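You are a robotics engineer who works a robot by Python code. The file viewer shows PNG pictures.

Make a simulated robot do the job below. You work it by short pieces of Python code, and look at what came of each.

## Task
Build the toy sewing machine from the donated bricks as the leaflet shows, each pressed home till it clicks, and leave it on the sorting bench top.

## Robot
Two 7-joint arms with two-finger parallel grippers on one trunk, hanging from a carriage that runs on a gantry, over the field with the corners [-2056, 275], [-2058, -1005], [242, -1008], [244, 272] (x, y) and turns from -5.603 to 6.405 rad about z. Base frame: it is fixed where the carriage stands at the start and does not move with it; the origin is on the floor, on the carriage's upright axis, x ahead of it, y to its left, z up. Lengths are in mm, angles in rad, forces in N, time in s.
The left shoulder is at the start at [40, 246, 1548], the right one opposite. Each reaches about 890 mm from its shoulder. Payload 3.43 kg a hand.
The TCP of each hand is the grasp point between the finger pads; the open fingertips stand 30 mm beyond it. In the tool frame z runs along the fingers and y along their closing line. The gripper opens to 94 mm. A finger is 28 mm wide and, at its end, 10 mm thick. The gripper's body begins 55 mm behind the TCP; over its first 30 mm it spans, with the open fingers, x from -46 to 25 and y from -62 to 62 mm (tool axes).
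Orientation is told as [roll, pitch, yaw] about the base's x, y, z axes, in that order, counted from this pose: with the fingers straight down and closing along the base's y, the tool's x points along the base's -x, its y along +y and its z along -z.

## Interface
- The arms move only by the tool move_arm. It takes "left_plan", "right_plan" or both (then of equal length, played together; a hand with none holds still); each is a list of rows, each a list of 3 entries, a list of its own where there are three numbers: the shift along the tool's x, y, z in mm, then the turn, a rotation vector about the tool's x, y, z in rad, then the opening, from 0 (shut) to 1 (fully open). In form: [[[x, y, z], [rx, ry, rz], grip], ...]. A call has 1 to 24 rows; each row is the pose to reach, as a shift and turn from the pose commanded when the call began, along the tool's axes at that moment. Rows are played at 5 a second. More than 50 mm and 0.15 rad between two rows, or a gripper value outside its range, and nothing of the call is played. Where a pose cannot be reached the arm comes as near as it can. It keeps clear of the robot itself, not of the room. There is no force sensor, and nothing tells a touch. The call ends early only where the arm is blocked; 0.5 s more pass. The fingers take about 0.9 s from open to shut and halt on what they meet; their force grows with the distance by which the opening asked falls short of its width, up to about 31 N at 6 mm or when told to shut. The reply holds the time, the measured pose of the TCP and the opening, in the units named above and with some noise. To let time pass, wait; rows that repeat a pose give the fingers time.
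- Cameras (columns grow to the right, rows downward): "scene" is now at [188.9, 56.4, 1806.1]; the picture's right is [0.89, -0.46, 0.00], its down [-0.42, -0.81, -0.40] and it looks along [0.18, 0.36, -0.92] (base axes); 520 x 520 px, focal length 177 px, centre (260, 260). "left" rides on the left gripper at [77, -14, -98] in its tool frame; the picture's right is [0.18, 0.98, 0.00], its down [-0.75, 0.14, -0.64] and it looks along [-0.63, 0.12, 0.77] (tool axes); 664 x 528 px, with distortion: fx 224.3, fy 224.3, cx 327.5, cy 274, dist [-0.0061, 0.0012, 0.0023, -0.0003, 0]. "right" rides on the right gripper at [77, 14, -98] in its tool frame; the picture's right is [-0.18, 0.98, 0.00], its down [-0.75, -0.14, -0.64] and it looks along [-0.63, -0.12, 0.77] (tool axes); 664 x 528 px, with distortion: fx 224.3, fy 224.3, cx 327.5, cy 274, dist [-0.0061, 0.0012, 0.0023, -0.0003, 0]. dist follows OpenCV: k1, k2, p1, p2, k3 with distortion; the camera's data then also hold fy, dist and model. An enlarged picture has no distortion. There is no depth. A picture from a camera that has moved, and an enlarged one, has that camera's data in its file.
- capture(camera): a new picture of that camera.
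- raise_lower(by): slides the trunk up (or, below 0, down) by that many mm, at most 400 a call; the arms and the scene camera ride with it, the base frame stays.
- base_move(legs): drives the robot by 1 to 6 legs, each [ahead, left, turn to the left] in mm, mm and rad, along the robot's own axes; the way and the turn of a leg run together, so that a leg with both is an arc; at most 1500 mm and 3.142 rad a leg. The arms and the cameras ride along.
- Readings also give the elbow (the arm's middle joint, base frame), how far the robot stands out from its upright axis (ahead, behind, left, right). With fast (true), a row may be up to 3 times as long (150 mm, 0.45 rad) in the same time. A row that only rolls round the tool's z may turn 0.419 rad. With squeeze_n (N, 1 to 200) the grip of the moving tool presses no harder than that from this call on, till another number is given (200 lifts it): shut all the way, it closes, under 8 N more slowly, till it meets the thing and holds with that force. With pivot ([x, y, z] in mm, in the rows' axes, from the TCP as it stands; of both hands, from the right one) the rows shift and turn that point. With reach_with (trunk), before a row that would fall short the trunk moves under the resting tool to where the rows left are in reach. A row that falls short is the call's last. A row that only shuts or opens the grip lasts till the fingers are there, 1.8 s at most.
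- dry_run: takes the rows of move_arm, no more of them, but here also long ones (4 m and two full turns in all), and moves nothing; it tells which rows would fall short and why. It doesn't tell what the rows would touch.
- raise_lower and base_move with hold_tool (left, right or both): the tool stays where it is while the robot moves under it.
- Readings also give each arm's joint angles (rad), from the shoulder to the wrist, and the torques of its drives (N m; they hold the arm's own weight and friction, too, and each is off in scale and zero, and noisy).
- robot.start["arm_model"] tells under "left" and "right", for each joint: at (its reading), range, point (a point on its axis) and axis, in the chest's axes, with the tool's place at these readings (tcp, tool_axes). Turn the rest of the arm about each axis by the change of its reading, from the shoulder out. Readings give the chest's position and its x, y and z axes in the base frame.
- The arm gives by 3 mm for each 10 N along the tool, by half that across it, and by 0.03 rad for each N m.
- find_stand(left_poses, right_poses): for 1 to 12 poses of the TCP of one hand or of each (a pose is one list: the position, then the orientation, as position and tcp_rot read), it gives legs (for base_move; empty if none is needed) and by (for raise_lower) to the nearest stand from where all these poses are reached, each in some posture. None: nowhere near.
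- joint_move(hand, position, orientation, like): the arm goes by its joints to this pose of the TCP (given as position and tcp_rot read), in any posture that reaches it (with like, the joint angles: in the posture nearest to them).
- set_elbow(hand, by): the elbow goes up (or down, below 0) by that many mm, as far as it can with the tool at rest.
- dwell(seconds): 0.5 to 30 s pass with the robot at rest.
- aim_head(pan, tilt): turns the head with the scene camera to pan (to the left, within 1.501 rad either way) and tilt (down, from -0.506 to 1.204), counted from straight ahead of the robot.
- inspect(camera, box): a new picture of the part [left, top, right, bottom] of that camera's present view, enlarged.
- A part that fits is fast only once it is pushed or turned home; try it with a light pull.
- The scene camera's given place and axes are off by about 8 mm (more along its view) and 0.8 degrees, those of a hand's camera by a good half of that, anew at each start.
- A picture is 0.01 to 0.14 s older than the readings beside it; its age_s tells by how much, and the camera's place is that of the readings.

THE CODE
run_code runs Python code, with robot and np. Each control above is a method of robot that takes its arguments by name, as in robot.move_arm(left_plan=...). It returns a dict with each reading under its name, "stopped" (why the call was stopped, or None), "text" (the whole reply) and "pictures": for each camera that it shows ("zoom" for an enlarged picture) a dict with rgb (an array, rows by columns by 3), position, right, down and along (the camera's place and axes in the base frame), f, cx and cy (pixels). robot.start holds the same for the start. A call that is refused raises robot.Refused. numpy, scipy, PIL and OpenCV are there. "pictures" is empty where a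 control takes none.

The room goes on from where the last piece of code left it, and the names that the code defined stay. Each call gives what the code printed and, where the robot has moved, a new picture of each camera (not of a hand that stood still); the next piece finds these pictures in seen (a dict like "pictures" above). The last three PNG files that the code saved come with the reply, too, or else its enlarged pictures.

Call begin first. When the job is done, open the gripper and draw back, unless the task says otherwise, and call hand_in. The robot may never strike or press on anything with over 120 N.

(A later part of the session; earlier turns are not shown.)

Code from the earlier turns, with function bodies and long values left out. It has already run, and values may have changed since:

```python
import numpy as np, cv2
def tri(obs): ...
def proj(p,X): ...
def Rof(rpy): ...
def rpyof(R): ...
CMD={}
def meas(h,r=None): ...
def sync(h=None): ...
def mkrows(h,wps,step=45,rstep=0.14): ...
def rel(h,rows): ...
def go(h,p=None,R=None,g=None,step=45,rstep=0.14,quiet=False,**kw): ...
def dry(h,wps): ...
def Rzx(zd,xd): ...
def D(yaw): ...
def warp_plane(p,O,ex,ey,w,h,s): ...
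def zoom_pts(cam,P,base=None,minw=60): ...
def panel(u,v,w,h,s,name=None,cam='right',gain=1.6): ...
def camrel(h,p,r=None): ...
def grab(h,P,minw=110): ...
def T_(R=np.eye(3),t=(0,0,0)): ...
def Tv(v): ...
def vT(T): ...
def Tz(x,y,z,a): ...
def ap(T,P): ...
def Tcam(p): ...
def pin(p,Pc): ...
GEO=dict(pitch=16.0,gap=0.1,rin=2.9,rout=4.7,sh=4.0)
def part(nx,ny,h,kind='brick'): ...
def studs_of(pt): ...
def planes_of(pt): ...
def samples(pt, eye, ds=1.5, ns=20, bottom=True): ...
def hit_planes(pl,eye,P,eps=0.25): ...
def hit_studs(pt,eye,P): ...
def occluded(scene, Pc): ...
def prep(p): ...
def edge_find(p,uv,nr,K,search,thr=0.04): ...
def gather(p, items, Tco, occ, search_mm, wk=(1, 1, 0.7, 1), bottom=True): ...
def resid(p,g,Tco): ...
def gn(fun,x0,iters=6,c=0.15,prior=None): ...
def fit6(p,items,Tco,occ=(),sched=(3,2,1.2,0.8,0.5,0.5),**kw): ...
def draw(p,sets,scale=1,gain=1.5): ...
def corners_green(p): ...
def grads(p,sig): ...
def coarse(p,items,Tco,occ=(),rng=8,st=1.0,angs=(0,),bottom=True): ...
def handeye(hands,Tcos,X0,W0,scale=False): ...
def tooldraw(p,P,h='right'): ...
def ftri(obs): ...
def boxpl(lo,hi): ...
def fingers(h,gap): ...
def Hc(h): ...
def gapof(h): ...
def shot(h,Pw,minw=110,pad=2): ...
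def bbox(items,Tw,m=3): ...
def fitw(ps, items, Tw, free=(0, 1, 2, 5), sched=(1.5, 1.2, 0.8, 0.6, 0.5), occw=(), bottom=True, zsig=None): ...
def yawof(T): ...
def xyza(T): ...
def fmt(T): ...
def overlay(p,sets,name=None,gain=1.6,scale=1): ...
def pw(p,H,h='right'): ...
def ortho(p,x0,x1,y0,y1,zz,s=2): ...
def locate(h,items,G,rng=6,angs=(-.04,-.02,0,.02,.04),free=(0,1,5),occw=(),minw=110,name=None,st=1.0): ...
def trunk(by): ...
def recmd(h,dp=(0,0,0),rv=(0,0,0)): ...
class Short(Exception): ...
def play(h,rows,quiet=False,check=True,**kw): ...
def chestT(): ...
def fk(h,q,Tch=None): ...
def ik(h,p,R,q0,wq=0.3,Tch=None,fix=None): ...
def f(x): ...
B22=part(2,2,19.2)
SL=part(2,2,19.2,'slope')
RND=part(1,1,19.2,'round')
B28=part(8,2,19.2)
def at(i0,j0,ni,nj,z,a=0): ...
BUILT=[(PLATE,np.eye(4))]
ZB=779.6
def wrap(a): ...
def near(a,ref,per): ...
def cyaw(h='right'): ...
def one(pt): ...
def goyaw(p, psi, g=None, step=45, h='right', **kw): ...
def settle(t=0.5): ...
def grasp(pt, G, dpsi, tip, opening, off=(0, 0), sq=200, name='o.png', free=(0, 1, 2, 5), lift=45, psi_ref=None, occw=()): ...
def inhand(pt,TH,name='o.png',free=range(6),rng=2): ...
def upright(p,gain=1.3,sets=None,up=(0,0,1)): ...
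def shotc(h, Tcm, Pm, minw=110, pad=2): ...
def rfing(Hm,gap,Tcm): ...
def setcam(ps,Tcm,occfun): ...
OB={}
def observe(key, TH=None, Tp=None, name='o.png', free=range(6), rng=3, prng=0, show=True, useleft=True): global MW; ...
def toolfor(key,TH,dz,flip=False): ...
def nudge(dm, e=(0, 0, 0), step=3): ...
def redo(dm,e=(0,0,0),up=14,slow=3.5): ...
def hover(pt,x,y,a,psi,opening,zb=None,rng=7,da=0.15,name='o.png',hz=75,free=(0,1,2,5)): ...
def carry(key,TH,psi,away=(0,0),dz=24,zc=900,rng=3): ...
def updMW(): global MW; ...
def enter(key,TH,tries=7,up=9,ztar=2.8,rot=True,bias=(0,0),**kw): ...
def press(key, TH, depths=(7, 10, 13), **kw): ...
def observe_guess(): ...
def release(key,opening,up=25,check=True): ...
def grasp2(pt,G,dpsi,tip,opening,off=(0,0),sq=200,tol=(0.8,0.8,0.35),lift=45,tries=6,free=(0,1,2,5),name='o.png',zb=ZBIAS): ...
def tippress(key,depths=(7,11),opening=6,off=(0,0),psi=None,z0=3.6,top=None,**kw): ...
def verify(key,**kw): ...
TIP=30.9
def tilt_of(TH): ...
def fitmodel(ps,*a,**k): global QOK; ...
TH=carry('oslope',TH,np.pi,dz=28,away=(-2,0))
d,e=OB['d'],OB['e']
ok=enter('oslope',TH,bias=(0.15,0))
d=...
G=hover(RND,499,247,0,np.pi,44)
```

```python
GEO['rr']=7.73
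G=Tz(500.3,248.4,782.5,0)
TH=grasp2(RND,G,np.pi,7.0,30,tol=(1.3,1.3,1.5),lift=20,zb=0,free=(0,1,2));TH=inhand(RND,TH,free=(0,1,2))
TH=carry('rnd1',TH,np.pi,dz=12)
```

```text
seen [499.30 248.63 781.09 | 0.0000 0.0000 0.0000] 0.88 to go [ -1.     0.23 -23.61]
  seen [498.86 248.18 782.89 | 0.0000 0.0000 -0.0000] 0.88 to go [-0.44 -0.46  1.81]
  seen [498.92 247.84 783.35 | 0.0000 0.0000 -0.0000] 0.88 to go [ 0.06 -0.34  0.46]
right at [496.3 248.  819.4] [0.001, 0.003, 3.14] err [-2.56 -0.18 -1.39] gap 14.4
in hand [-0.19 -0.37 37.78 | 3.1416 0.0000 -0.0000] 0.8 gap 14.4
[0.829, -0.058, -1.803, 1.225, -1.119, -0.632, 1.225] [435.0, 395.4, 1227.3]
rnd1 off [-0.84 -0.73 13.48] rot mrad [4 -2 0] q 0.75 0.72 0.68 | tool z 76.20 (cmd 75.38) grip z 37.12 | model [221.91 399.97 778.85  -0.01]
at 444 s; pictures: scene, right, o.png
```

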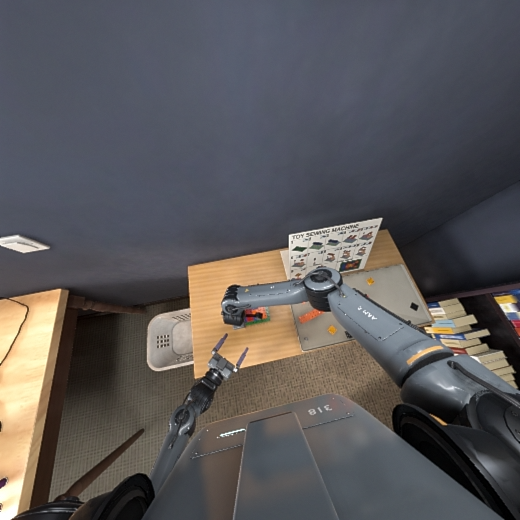

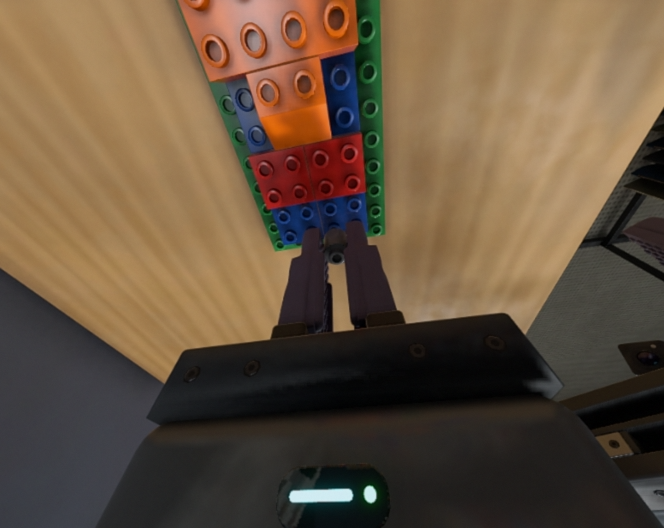

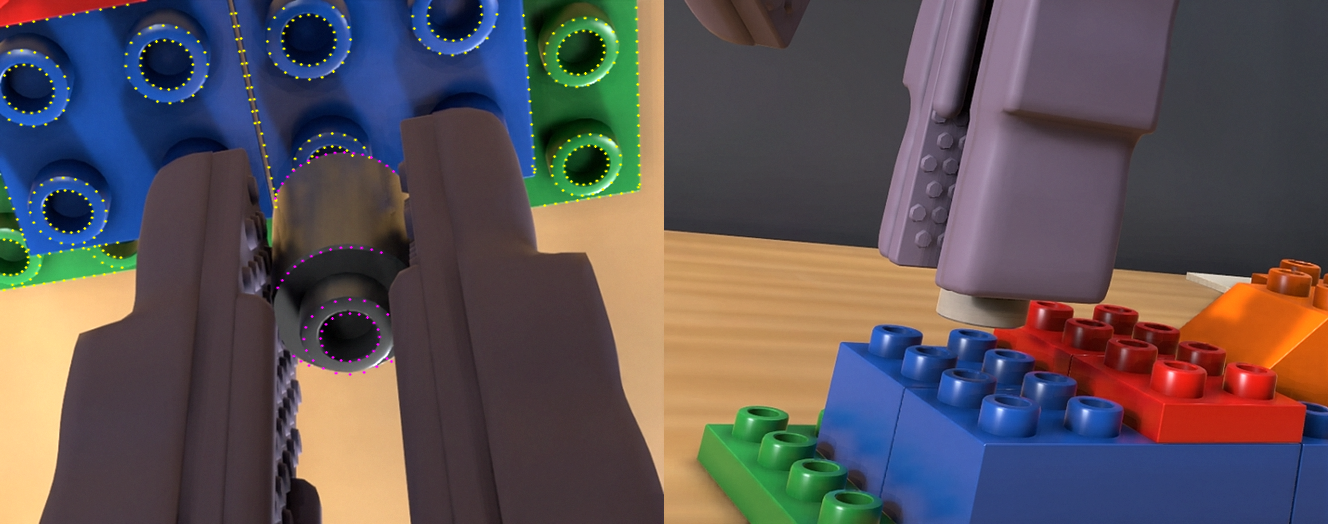

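```python
ok=enter('rnd1',TH,rot=False,ztar=3.0)
if ok: d=press('rnd1',TH,depths=(3,6))
```

```text
rnd1 off [1.12 0.82 4.51] rot mrad [6 2 -0] q 0.72 0.74 0.88 | tool z 66.85 (cmd 64.90) grip z 36.73 | model [220.9  399.16 777.6   -0.01]
rnd1 off [0.10 0.14 3.56] rot mrad [1 -2 0] q 0.73 0.73 0.79 | tool z 65.91 (cmd 64.90) grip z 36.76 | model [221.05 399.45 778.66  -0.  ]
entered
rnd1 off [0.05 0.12 0.40] rot mrad [-0 -2 -0] q 0.72 0.72 0.81 | tool z 62.71 (cmd 59.36) grip z 36.71 | model [221.05 399.44 776.22  -0.  ]
rnd1 off [0.04 0.12 0.39] rot mrad [0 -3 0] q 0.71 0.72 0.81 | tool z 62.67 (cmd 56.36) grip z 36.68 | model [221.08 399.35 773.25  -0.  ]
at 451 s; pictures: scene, right, o.png
```

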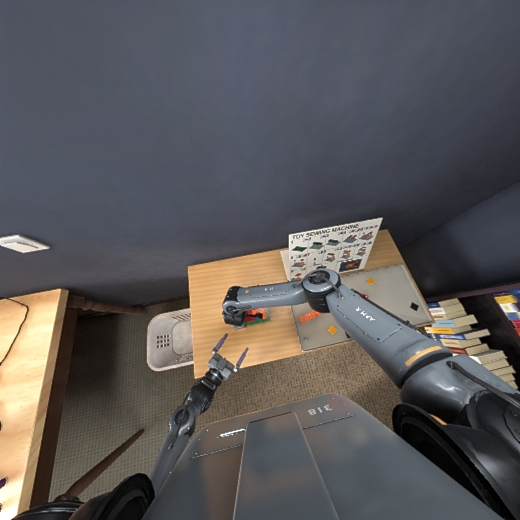

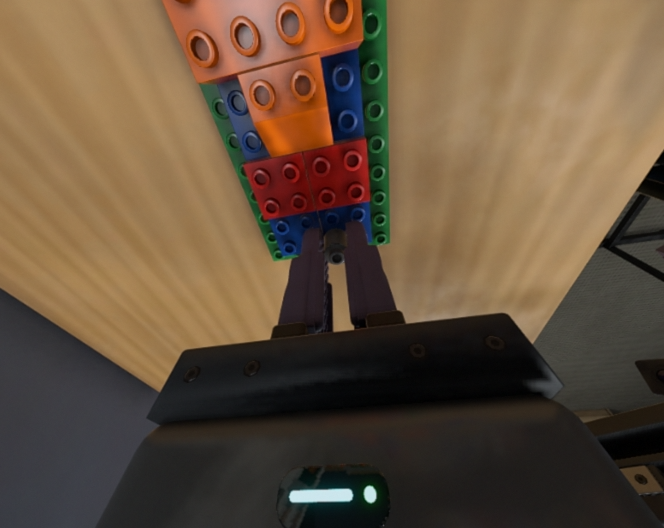

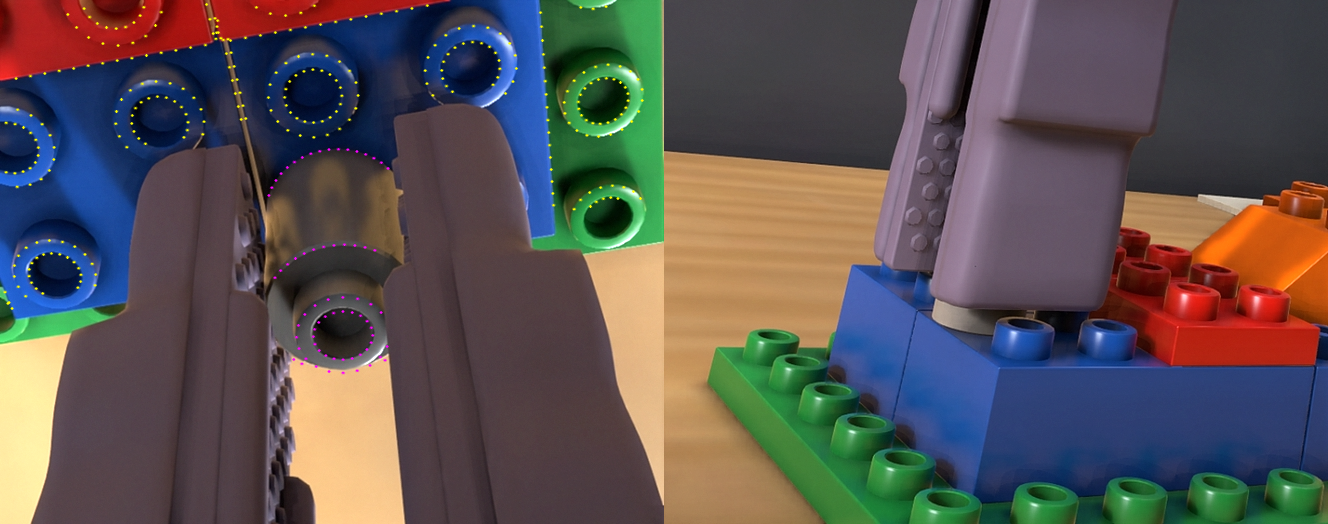

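```python
release('rnd1',28,up=30)
```

```text
rnd1 off [-0.08 0.09 0.17] rot mrad [-4 12 0] q 0.76 0.72 0.71 | tool z 92.11 (cmd 91.66) grip z 66.34 | model [221.27 398.28 779.25  -0.  ]
rnd1 HOME
at 454 s; pictures: scene, right, o.png
```

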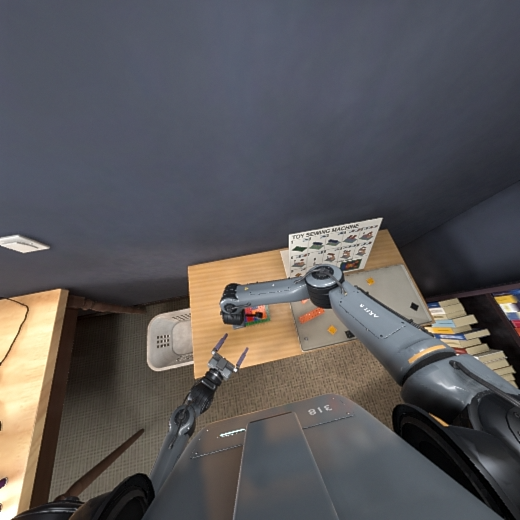

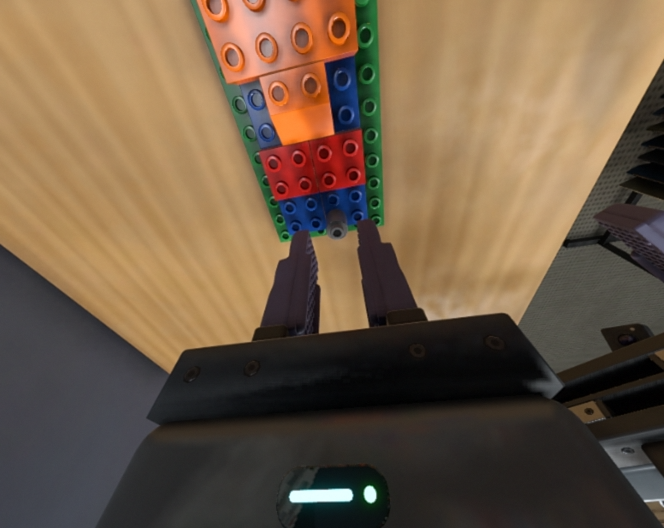

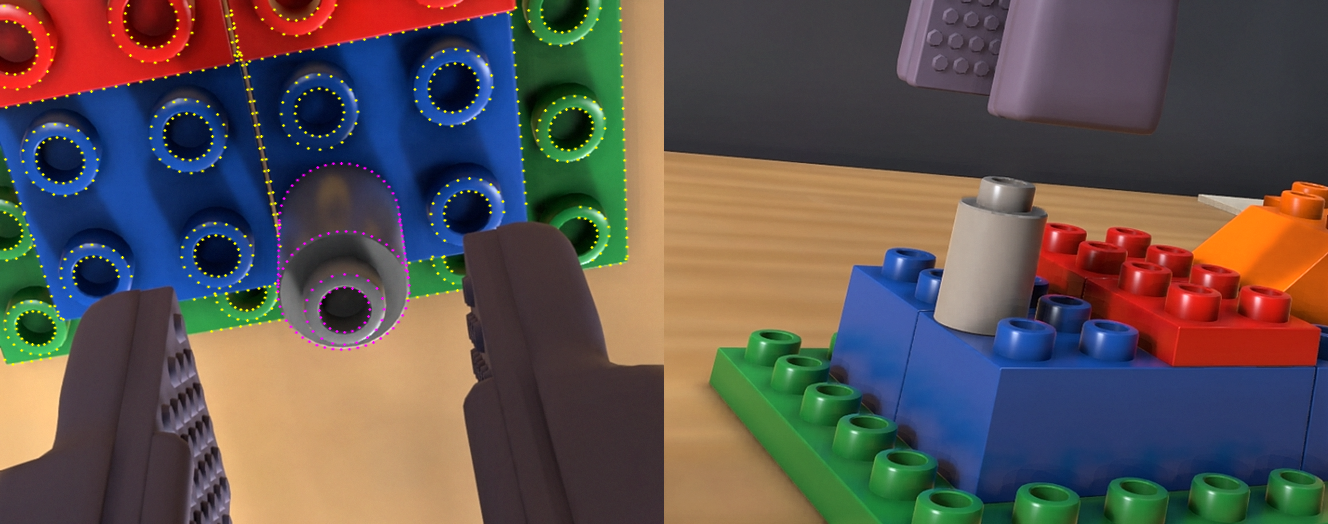

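```python
def mtop(): return ZB+max(T[2,3]+pt['h'] for pt,T in BUILT)+4.5
def clear(): go('right',np.r_[CMD['right'][0][:2],max(CMD['right'][0][2],mtop()+TIP+25)],step=15,quiet=True)
ZT=782.8
clear()
G=hover(B22,589,406,np.pi-0.09,np.pi-0.09,56)
TH=grasp2(B22,G,0,8,44,tol=(1.3,1.5,1.0),lift=20,zb=0);TH=inhand(B22,TH)
assert tilt_of(TH)<0.04
TH=carry('or1',TH,np.pi,dz=12,zc=mtop()+70)
ok=enter('or1',TH)
if ok: d=press('or1',TH,depths=(5,9))
```

```text
found [587.72 406.63 782.92 | 0.0000 0.0000 2.9851] 0.96 [0.929, 1.037, -1.929, 1.714, -0.672, -0.424, 0.621]
  seen [587.60 407.16 782.48 | 0.0000 0.0000 2.9913] 0.95 to go [ -0.12   0.54 -21.64]
  seen [588.41 407.23 781.81 | 0.0000 0.0000 2.9868] 0.96 to go [ 0.81  0.07 -0.67]
right at [584.8 406.3 821.1] [0.0, -0.001, 2.995] err [-2.8  -0.86 -0.28] gap 30.3
in hand [0.82 -0.24 38.50 | 3.1390 0.0057 3.1367] 0.93 gap 30.3
[0.908, 0.244, -1.831, 1.56, -1.126, -0.635, 1.265] [534.5, 405.4, 1244.5]
or1 off [-0.21 0.18 12.81] rot mrad [-10 -0 3] q 0.88 0.70 0.92 | tool z 95.79 (cmd 95.29) grip z 38.19 | model [221.37 398.39 779.07  -0.  ]
or1 off [-0.04 -0.07 3.52] rot mrad [2 -2 0] q 0.87 0.72 0.88 | tool z 86.44 (cmd 85.29) grip z 38.12 | model [221.27 398.52 778.55  -0.  ]
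entered
or1 off [-0.10 -0.07 0.15] rot mrad [-3 -0 0] q 0.86 0.71 0.84 | tool z 83.13 (cmd 77.91) grip z 38.19 | model [221.37 398.66 774.4   -0.  ]
or1 off [-0.12 -0.02 0.10] rot mrad [-1 1 -0] q 0.84 0.71 0.83 | tool z 83.06 (cmd 73.91) grip z 38.16 | model [221.43 398.69 770.43  -0.  ]
at 475 s; pictures: scene, right, o.png
```

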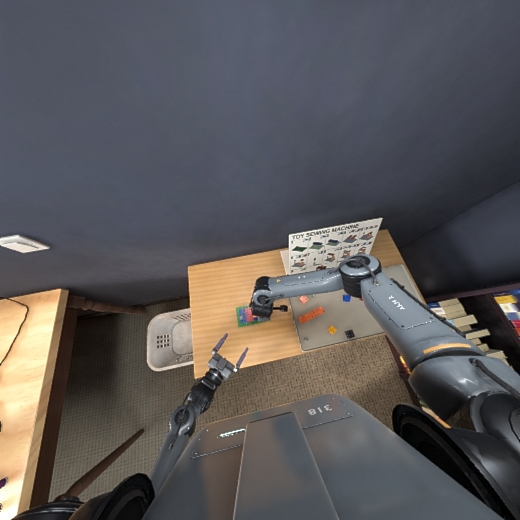

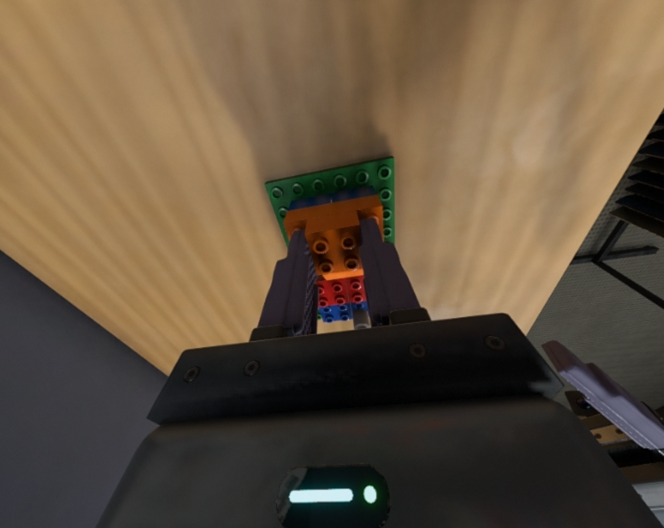

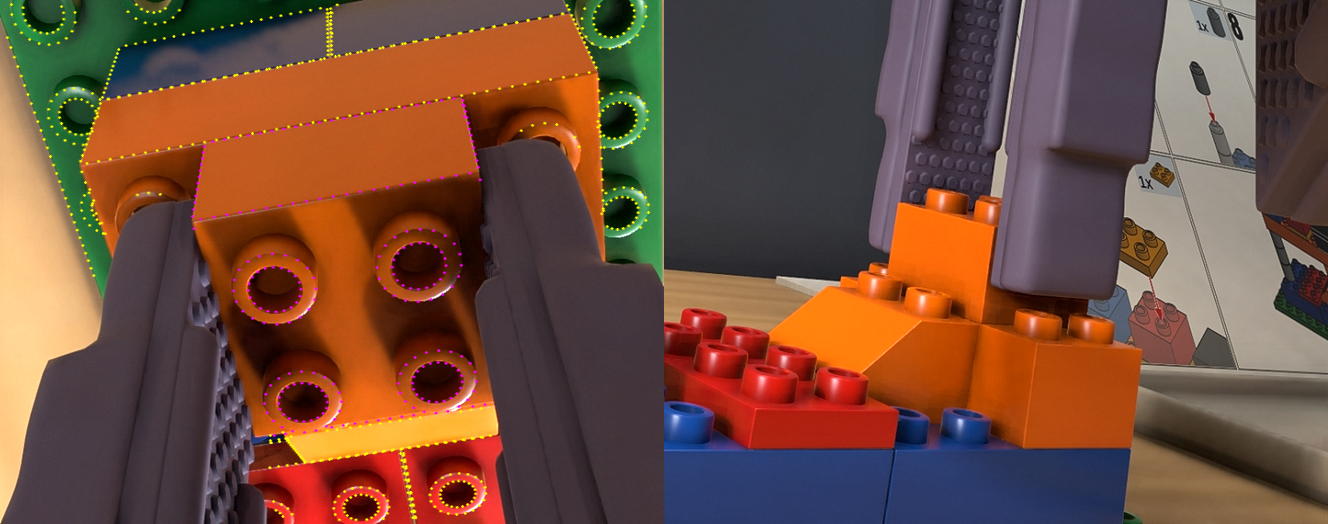

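```python
release('or1',42,up=25);clear()
G=hover(RND,449,238,0,np.pi,40)
TH=grasp2(RND,G,np.pi,7.0,30,tol=(1.3,1.3,1.5),lift=25,zb=0,free=(0,1,2));TH=inhand(RND,TH,free=(0,1,2))
TH=carry('rnd2',TH,np.pi,dz=12,zc=mtop()+70)
```

```text
or1 off [-0.10 -0.04 0.13] rot mrad [-1 5 1] q 0.86 0.70 0.81 | tool z 107.30 (cmd 107.21) grip z 62.38 | model [221.25 399.76 779.4   -0.  ]
or1 HOME
found [445.87 238.07 783.13 | 0.0000 0.0000 -0.0000] 0.96 [0.785, 0.81, -2.14, 2.011, -0.548, -0.906, 0.848]
  seen [446.42 238.15 782.13 | 0.0000 0.0000 -0.0000] 0.86 to go [  0.56   0.08 -23.2 ]
  seen [446.28 237.50 783.38 | 0.0000 0.0000 -0.0000] 0.88 to go [-0.14 -0.65  1.25]
right at [444.1 239.2 817. ] [0.001, 0.001, -3.137] err [-2.32  1.05 -3.03] gap 14.3
in hand [-0.68 -0.34 37.32 | 3.1416 0.0000 0.0000] 0.81 gap 14.2
[0.895, -0.058, -1.848, 1.3, -1.154, -0.586, 1.325] [434.4, 406.6, 1241.9]
rnd2 off [0.20 -0.88 14.43] rot mrad [1 -3 0] q 0.71 0.70 0.62 | tool z 95.43 (cmd 94.12) grip z 36.20 | model [221.74 400.02 778.35  -0.  ]
at 492 s; pictures: scene, right, o.png
```

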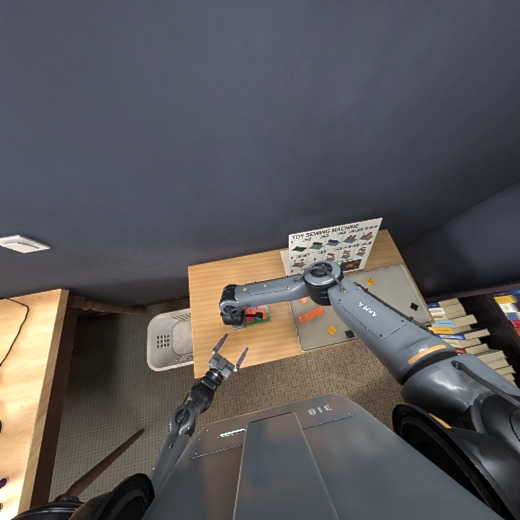

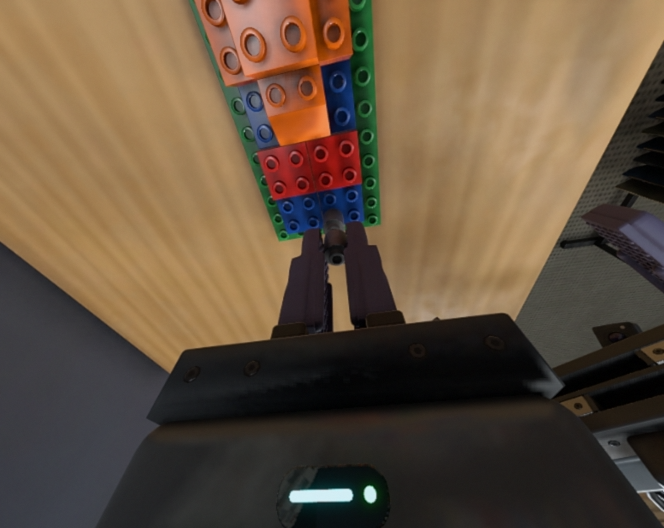

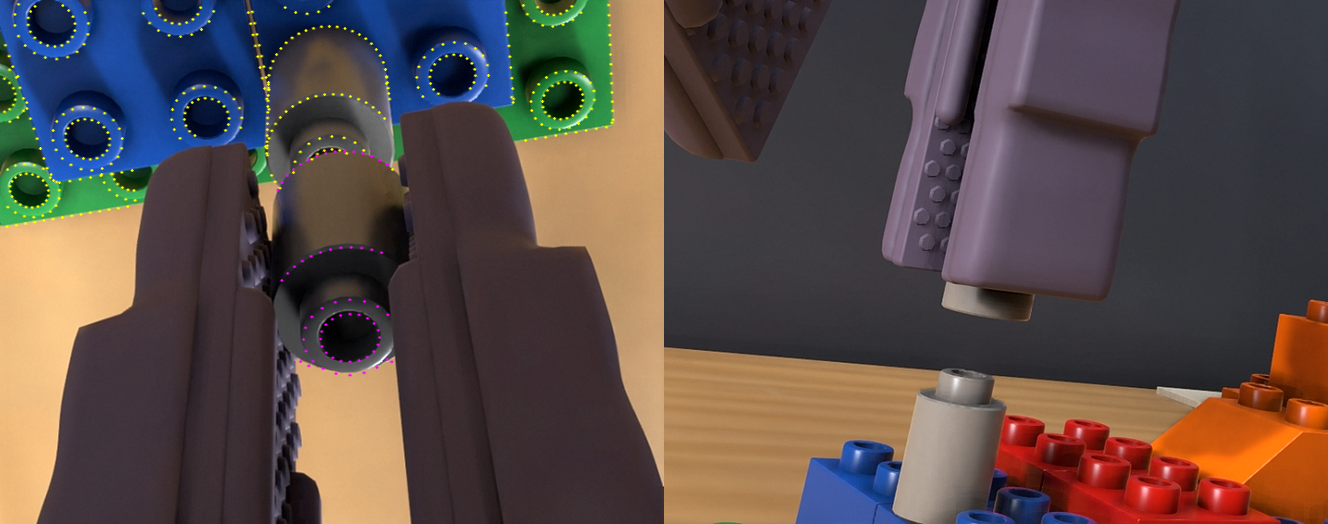

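```python
d,e=OB['d'],OB['e']
redo([-d[0],-d[1],6.5-d[2]],up=9,slow=3);observe('rnd2',TH)
ok=enter('rnd2',TH,rot=False,ztar=3.2)
if ok:
    d=press('rnd2',TH,depths=(3,6))
    if d[2]<0.8: release('rnd2',28,up=30)
```

```text
rnd2 off [0.50 0.66 6.65] rot mrad [6 0 -0] q 0.70 0.71 0.84 | tool z 87.19 (cmd 86.19) grip z 35.74 | model [221.41 399.35 778.62  -0.  ]
rnd2 off [0.08 0.33 3.42] rot mrad [10 8 -0] q 0.70 0.71 0.88 | tool z 83.85 (cmd 82.74) grip z 35.63 | model [221.4  399.03 778.58  -0.  ]
entered
rnd2 off [-0.15 0.13 -0.10] rot mrad [2 1 -0] q 0.68 0.71 0.93 | tool z 80.70 (cmd 77.43) grip z 36.00 | model [221.36 399.03 776.22  -0.  ]
rnd2 off [-0.16 0.29 -0.10] rot mrad [6 -8 0] q 0.65 0.72 0.87 | tool z 80.82 (cmd 74.43) grip z 36.13 | model [221.35 398.93 773.11  -0.  ]
rnd2 off [-0.06 0.20 0.24] rot mrad [2 13 -0] q 0.73 0.71 0.69 | tool z 111.10 (cmd 109.73) grip z 66.06 | model [221.46 398.31 778.24   0.  ]
rnd2 HOME
at 502 s; pictures: scene, right, o.png
```

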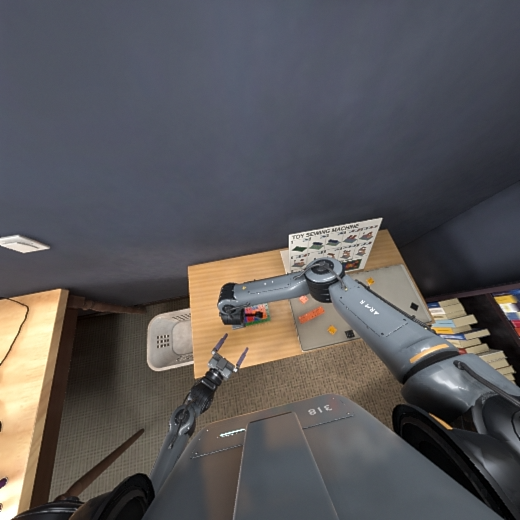

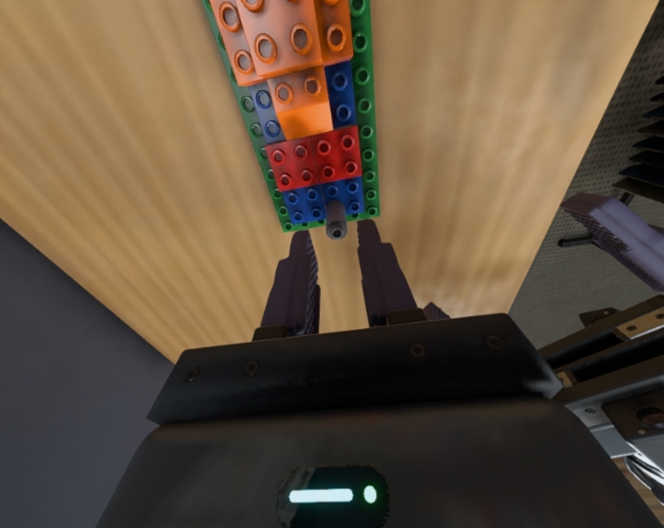

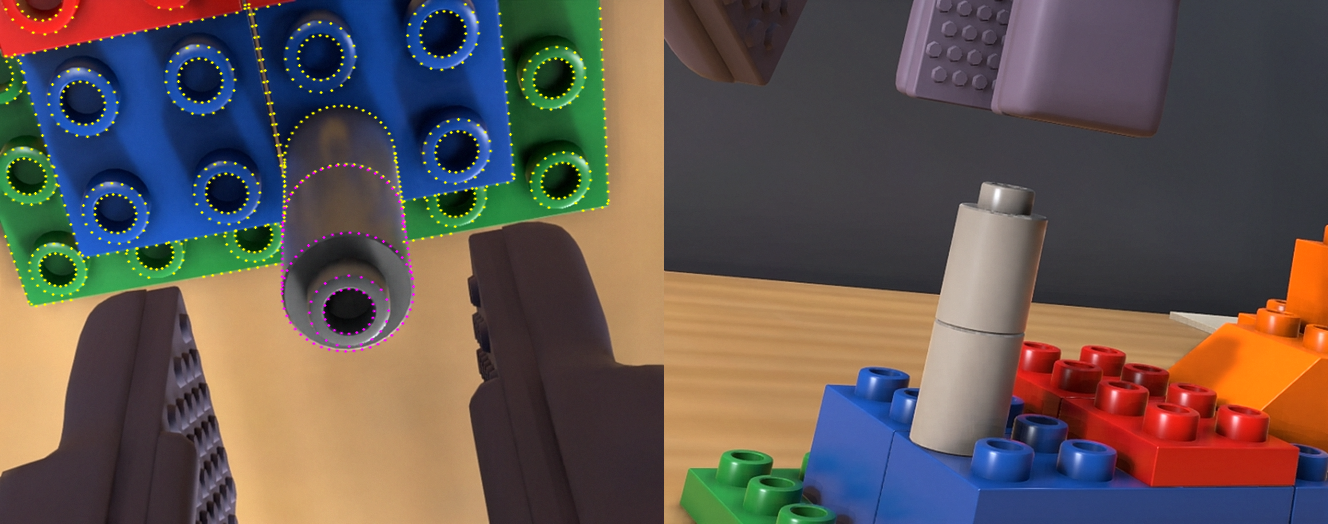

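```python
clear()
G=hover(B22,485,413,np.pi+0.5,np.pi+0.5,56)
TH=grasp2(B22,G,0,6,44,tol=(1.3,1.5,1.0),lift=20,zb=0);TH=inhand(B22,TH)
assert tilt_of(TH)<0.04
TH=carry('or2',TH,np.pi,dz=12,zc=mtop()+70)
ok=enter('or2',TH)
if ok: d=press('or2',TH,depths=(5,9))
```

```text
found [485.27 418.70 782.20 | 0.0000 0.0000 -2.6113] 0.98 [1.056, 0.768, -2.086, 1.74, -0.733, -0.49, 0.351]
  seen [485.25 418.27 782.90 | 0.0000 0.0000 -2.6061] 0.97 to go [ -0.02  -0.43 -22.5 ]
  seen [485.94 417.74 783.72 | 0.0000 0.0000 -2.6102] 0.98 to go [ 0.7  -0.54  0.82]
right at [482.6 416.9 819.6] [0.0, -0.001, -2.603] err [-2.65 -1.37 -0.2 ] gap 30.4
in hand [-0.03 -0.18 36.25 | -3.1414 0.0038 3.1368] 0.92 gap 30.4
[0.983, 0.246, -1.881, 1.632, -1.136, -0.593, 1.337] [537.4, 423.9, 1266.0]
or2 off [0.01 0.29 13.64] rot mrad [-7 2 6] q 0.84 0.69 0.89 | tool z 113.52 (cmd 112.25) grip z 35.88 | model [222.16 398.48 778.17   0.  ]
or2 off [-0.05 -0.00 3.31] rot mrad [3 0 -2] q 0.83 0.71 0.89 | tool z 103.10 (cmd 101.41) grip z 35.79 | model [222.11 398.16 777.84   0.01]
entered
or2 off [-0.14 -0.01 0.20] rot mrad [4 1 1] q 0.82 0.72 0.90 | tool z 100.10 (cmd 94.78) grip z 35.90 | model [222.12 398.25 774.22   0.01]
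or2 off [-0.17 -0.03 0.08] rot mrad [-0 3 1] q 0.79 0.73 0.89 | tool z 99.95 (cmd 90.78) grip z 35.87 | model [222.12 398.45 770.36   0.  ]
at 522 s; pictures: scene, right, o.png
```

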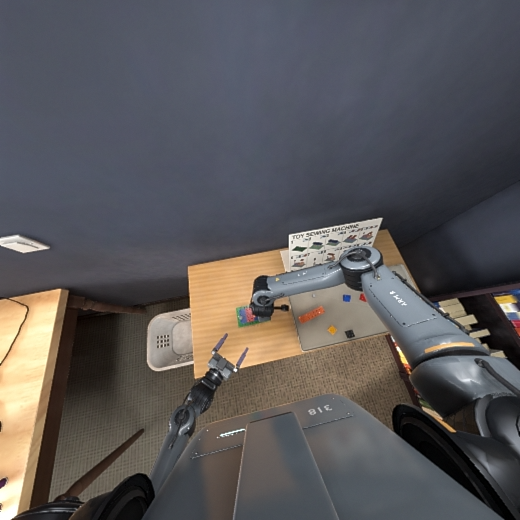

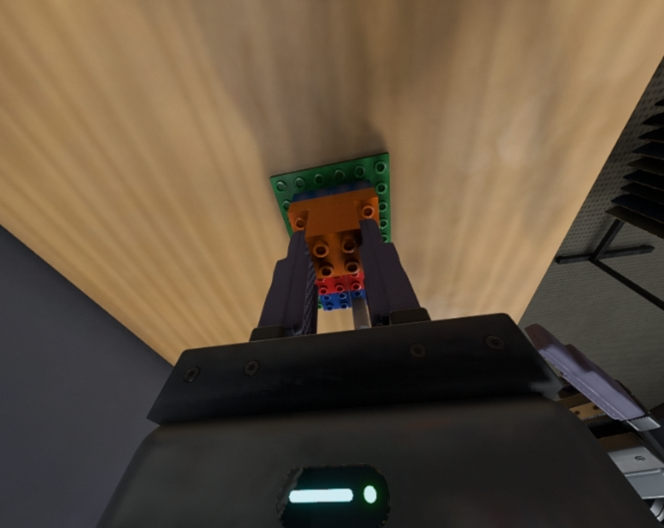

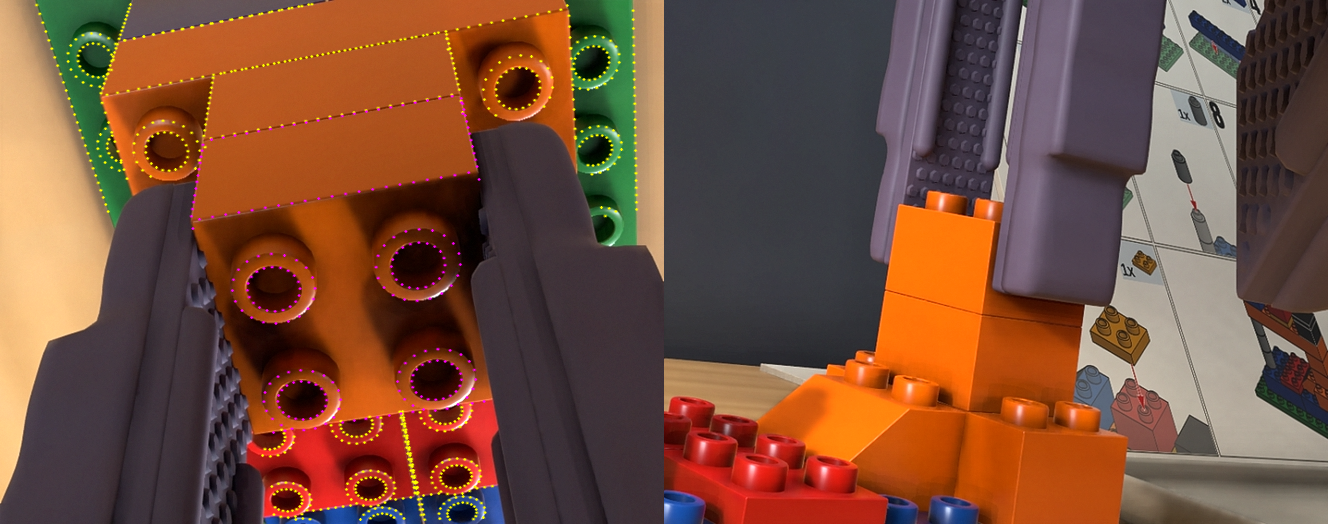

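```python
release('or2',42,up=25);clear()
G=hover(RND,541,419,0,np.pi,40)
TH=grasp2(RND,G,np.pi,7.5,30,tol=(1.3,1.3,1.5),lift=25,zb=0,free=(0,1,2));TH=inhand(RND,TH,free=(0,1,2))
TH=carry('rnd3',TH,np.pi,dz=12,zc=mtop()+65)
d,e=OB['d'],OB['e']
redo([-d[0],-d[1],6.5-d[2]],up=9,slow=3);observe('rnd3',TH)
```

```text
or2 off [-0.07 -0.02 0.22] rot mrad [5 -2 -0] q 0.82 0.73 0.93 | tool z 124.49 (cmd 124.08) grip z 60.26 | model [220.88 397.83 779.12   0.  ]
or2 HOME
found [541.36 424.24 781.16 | 0.0000 0.0000 -0.0000] 0.86 [0.998, 0.909, -1.99, 1.716, -0.724, -0.449, 0.682]
  seen [541.73 422.75 781.77 | 0.0000 0.0000 -0.0000] 0.91 to go [  0.37  -1.49 -21.09]
  seen [542.41 423.42 781.63 | 0.0000 0.0000 -0.0000] 0.85 to go [ 0.68  0.67 -0.14]
right at [539.7 422.7 821.5] [0.001, 0.003, 3.139] err [-2.03 -0.05  1.33] gap 14.4
in hand [0.43 -0.32 38.62 | 3.1416 0.0000 -0.0000] 0.8 gap 14.4
[0.953, -0.054, -1.869, 1.381, -1.192, -0.557, 1.421] [433.3, 418.4, 1257.5]
rnd3 off [2.08 -0.94 13.90] rot mrad [-7 5 0] q 0.66 0.69 0.87 | tool z 115.27 (cmd 114.62) grip z 37.37 | model [220.22 399.29 779.14   0.  ]
rnd3 off [-0.66 0.99 6.38] rot mrad [0 10 -0] q 0.64 0.70 0.86 | tool z 107.71 (cmd 107.21) grip z 37.32 | model [220.94 398.3  779.33   0.  ]
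at 542 s; pictures: scene, right, o.png
```

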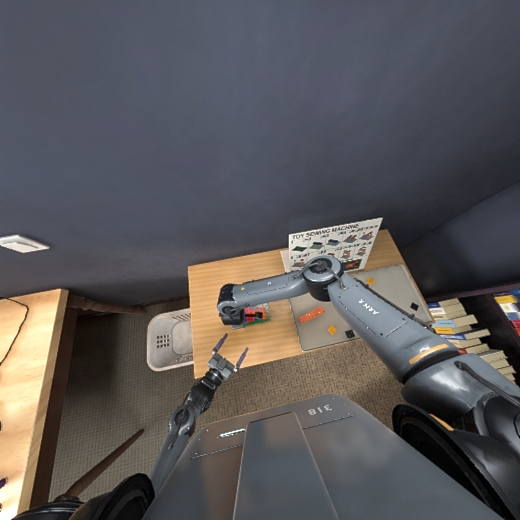

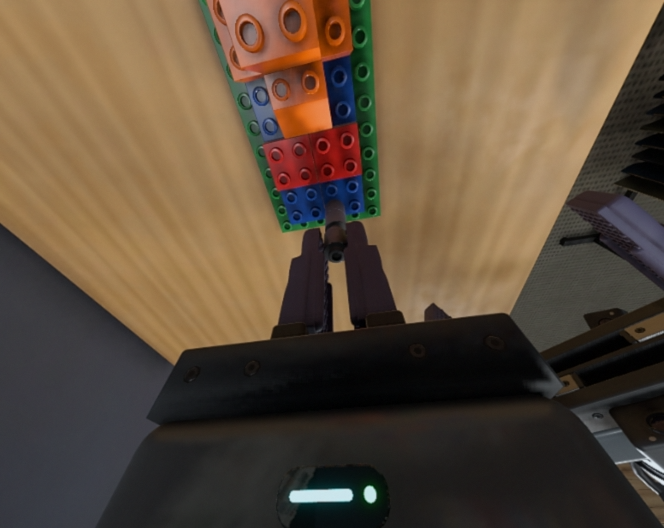

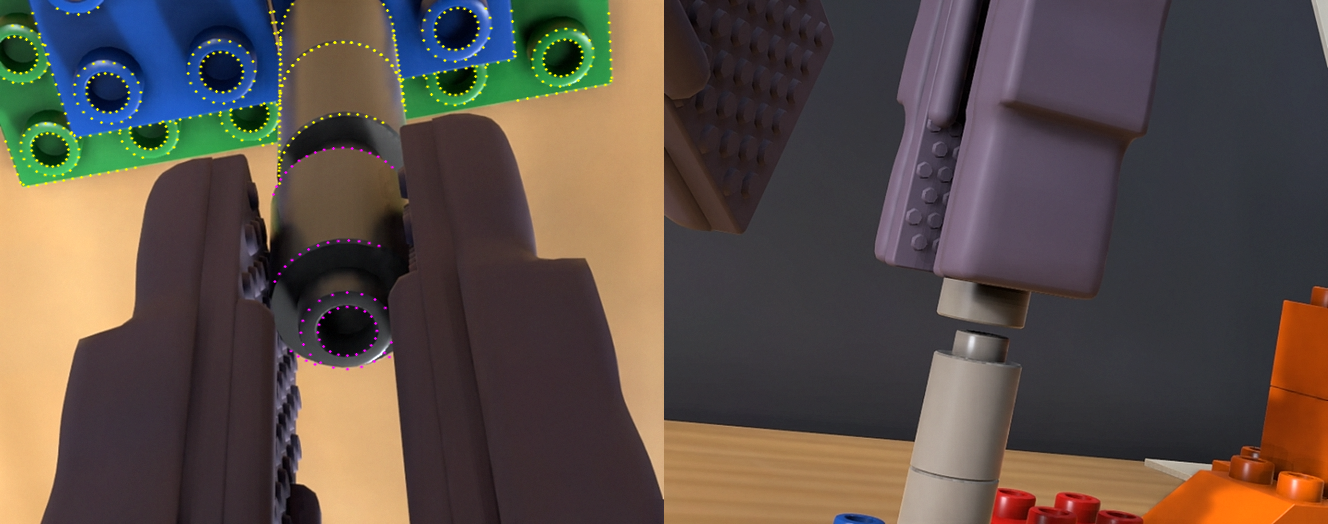

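```python
ok=enter('rnd3',TH,rot=False,ztar=3.2,bias=(0,0.15))
if ok:
    d=press('rnd3',TH,depths=(3,6))
    if d[2]<0.8: release('rnd3',28,up=30)
```

```text
rnd3 off [0.10 0.27 3.67] rot mrad [3 -2 0] q 0.64 0.70 0.80 | tool z 104.95 (cmd 104.03) grip z 37.28 | model [220.85 398.4  778.87   0.01]
entered
rnd3 off [0.07 0.31 0.44] rot mrad [2 18 -0] q 0.63 0.72 0.81 | tool z 101.56 (cmd 98.28) grip z 37.12 | model [220.86 398.32 776.53   0.01]
rnd3 off [-0.04 0.38 0.39] rot mrad [-0 11 0] q 0.63 0.70 0.88 | tool z 101.43 (cmd 95.28) grip z 37.04 | model [220.84 398.3  773.48   0.01]
rnd3 off [0.08 0.21 0.19] rot mrad [5 9 -0] q 0.69 0.71 0.85 | tool z 131.07 (cmd 130.58) grip z 66.88 | model [220.27 397.53 779.26   0.01]
rnd3 HOME
at 550 s; pictures: scene, right, o.png
```

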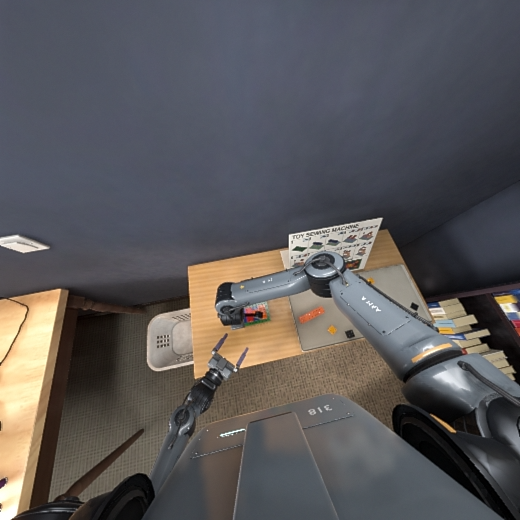

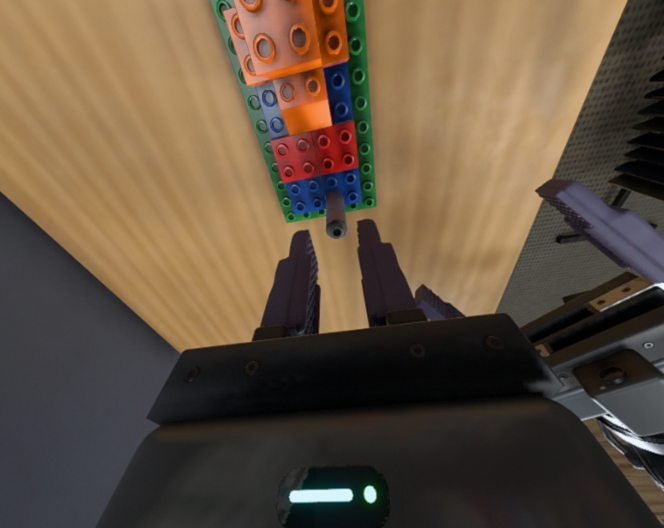

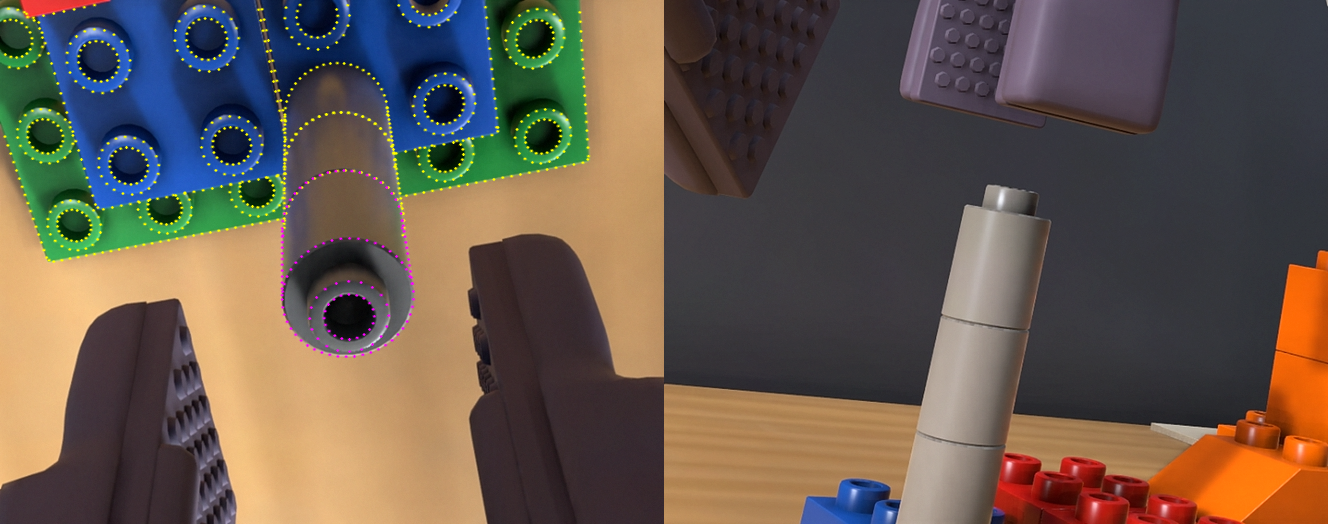

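```python
clear()
G=hover(B28,504,338,0.225,np.pi+0.225,56,da=0.06)
TH=grasp2(B28,G,np.pi,5.5,44,off=(24,0),tol=(1.5,1.5,1.0),lift=25,zb=0);TH=inhand(B28,TH)
assert tilt_of(TH)<0.04
TH=carry('arm',TH,np.pi,dz=13,zc=mtop()+65)
```

```text
found [503.16 337.59 783.45 | 0.0000 0.0000 0.2369] 0.96 [0.977, 0.892, -2.135, 1.894, -0.618, -0.63, 0.564]
  seen [502.77 336.98 783.92 | 0.0000 0.0000 0.2326] 0.98 to go [ -0.36  -0.72 -23.23]
  seen [502.63 336.71 783.09 | 0.0000 0.0000 0.2357] 0.98 to go [-0.16 -0.2  -0.83]
right at [524.7 341.4 820.1] [0.0, -0.002, -2.908] err [-1.42 -1.11 -0.22] gap 30.6
in hand [-24.42 -0.08 37.27 | -3.1409 -0.0021 -0.0048] 0.96 gap 30.6
[1.026, 0.18, -1.888, 1.639, -1.183, -0.56, 1.433] [511.4, 435.1, 1276.4]
arm off [1.30 0.66 13.43] rot mrad [7 -2 -1] q 0.80 0.70 0.79 | tool z 133.66 (cmd 133.52) grip z 37.08 | model [220.12 397.17 779.35   0.01]
at 565 s; pictures: scene, right, o.png
```

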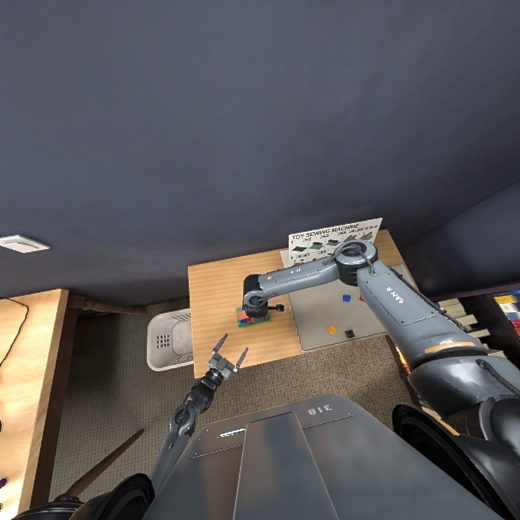

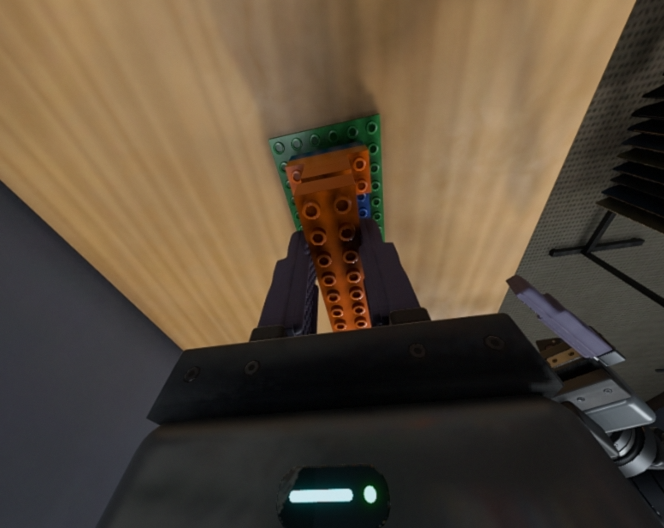

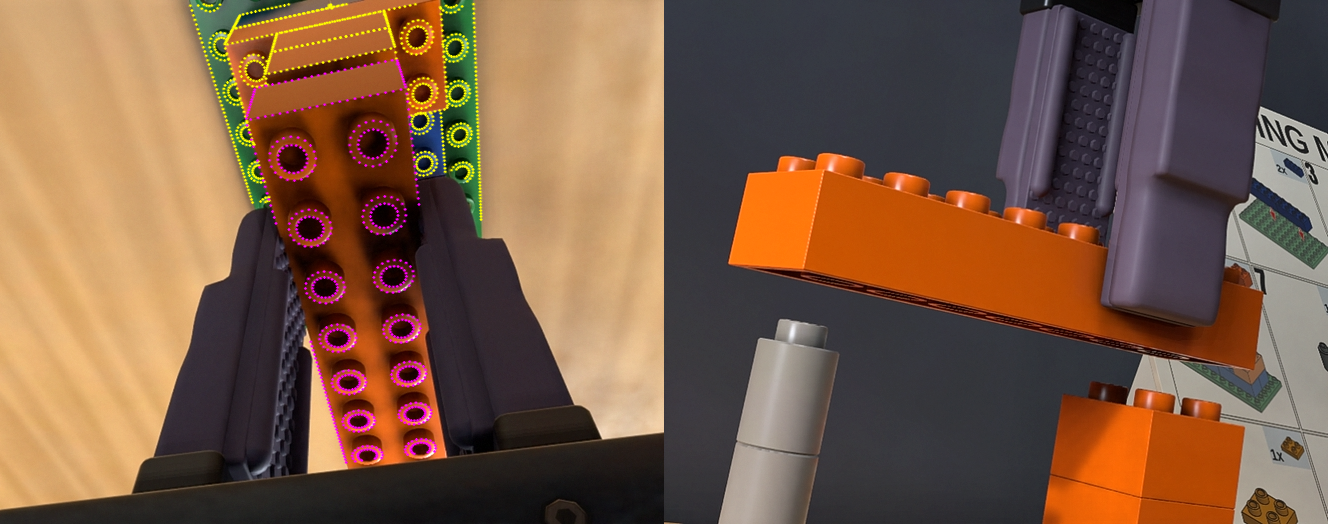

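```python
def ends():
    d,e=OB['d'],OB['e'];a=d+np.cross(e,[-56,-8,0]);b=d+np.cross(e,[48,0,0]);print('   needle',a,'column',b);return a,b
for k in range(5):
    d,e=OB['d'].copy(),OB['e'].copy();g=1 if k==0 else 0.7
    redo([-d[0]*g,-d[1]*g,(6.0-d[2])*g],-e*g,up=9,slow=3);observe('arm',TH);a,b=ends()
    if max(np.abs(np.r_[a[:2],b[:2]]))<0.45: break
```

```text
arm off [-0.59 -0.41 6.21] rot mrad [-4 1 8] q 0.81 0.72 0.80 | tool z 126.40 (cmd 126.04) grip z 37.08 | model [220.65 397.6  779.15   0.  ]
   needle [-0.53 -0.87  6.27] column [-0.59 -0.01  6.18]
arm off [-0.91 -1.02 6.50] rot mrad [4 0 -1] q 0.81 0.72 0.80 | tool z 126.71 (cmd 125.90) grip z 37.08 | model [221.33 397.96 778.71   0.01]
   needle [-0.92 -0.99  6.47] column [-0.91 -1.05  6.49]
arm off [-0.28 0.08 5.56] rot mrad [-3 2 -1] q 0.82 0.71 0.79 | tool z 125.73 (cmd 125.56) grip z 37.09 | model [221.55 398.07 779.29   0.01]
   needle [-0.28  0.13  5.7 ] column [-0.28  0.04  5.47]
at 571 s; pictures: scene, right, o.png
```

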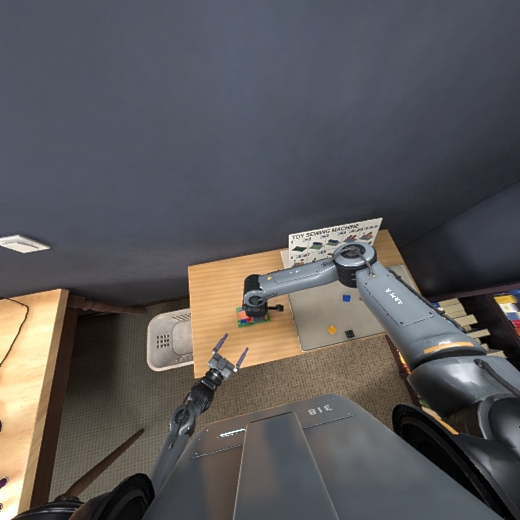

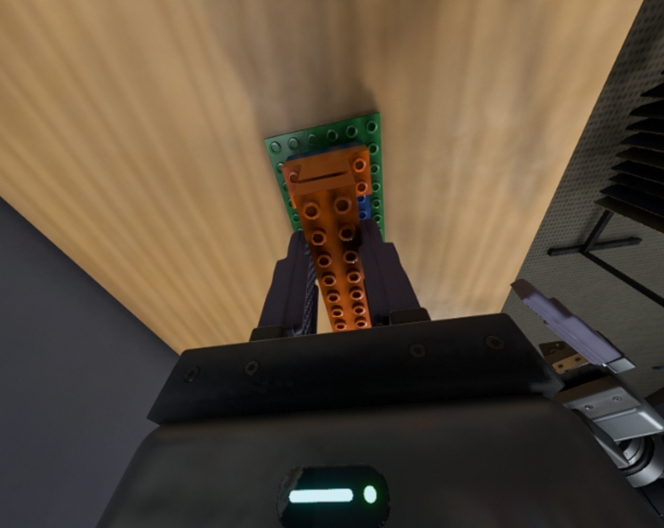

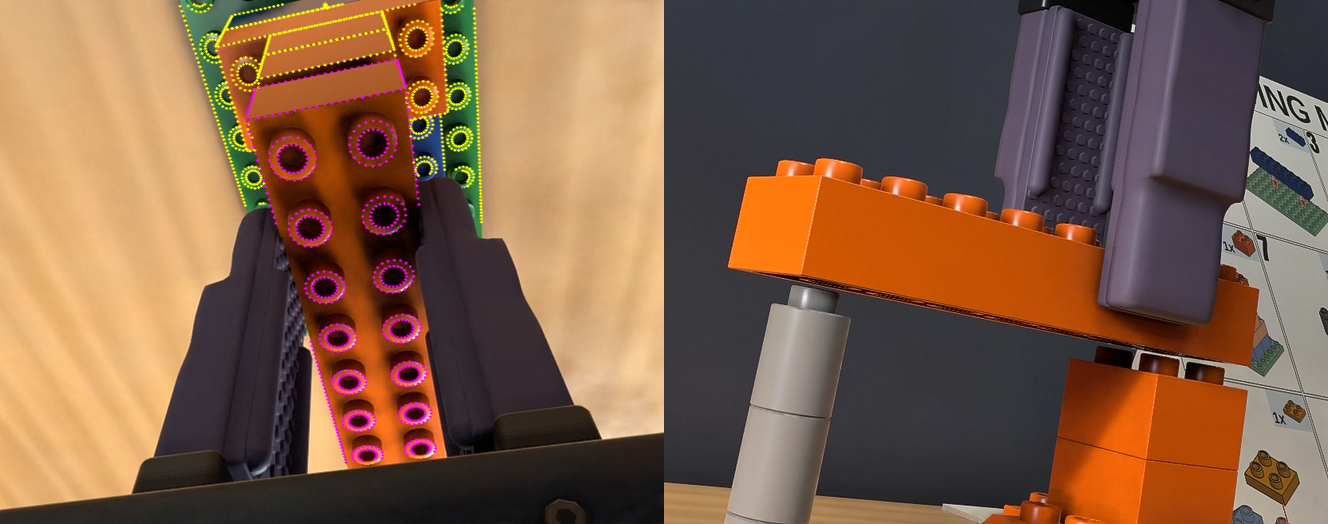

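```python
ok=enter('arm',TH,ztar=3.0,bias=(0,0.1));a,b=ends()
```

```text
arm off [0.07 0.14 3.37] rot mrad [1 -1 -1] q 0.82 0.71 0.78 | tool z 123.59 (cmd 122.99) grip z 37.08 | model [221.23 397.56 778.92   0.01]
entered
   needle [0.06 0.21 3.33] column [0.07 0.08 3.41]
at 573 s; pictures: scene, o.png
```

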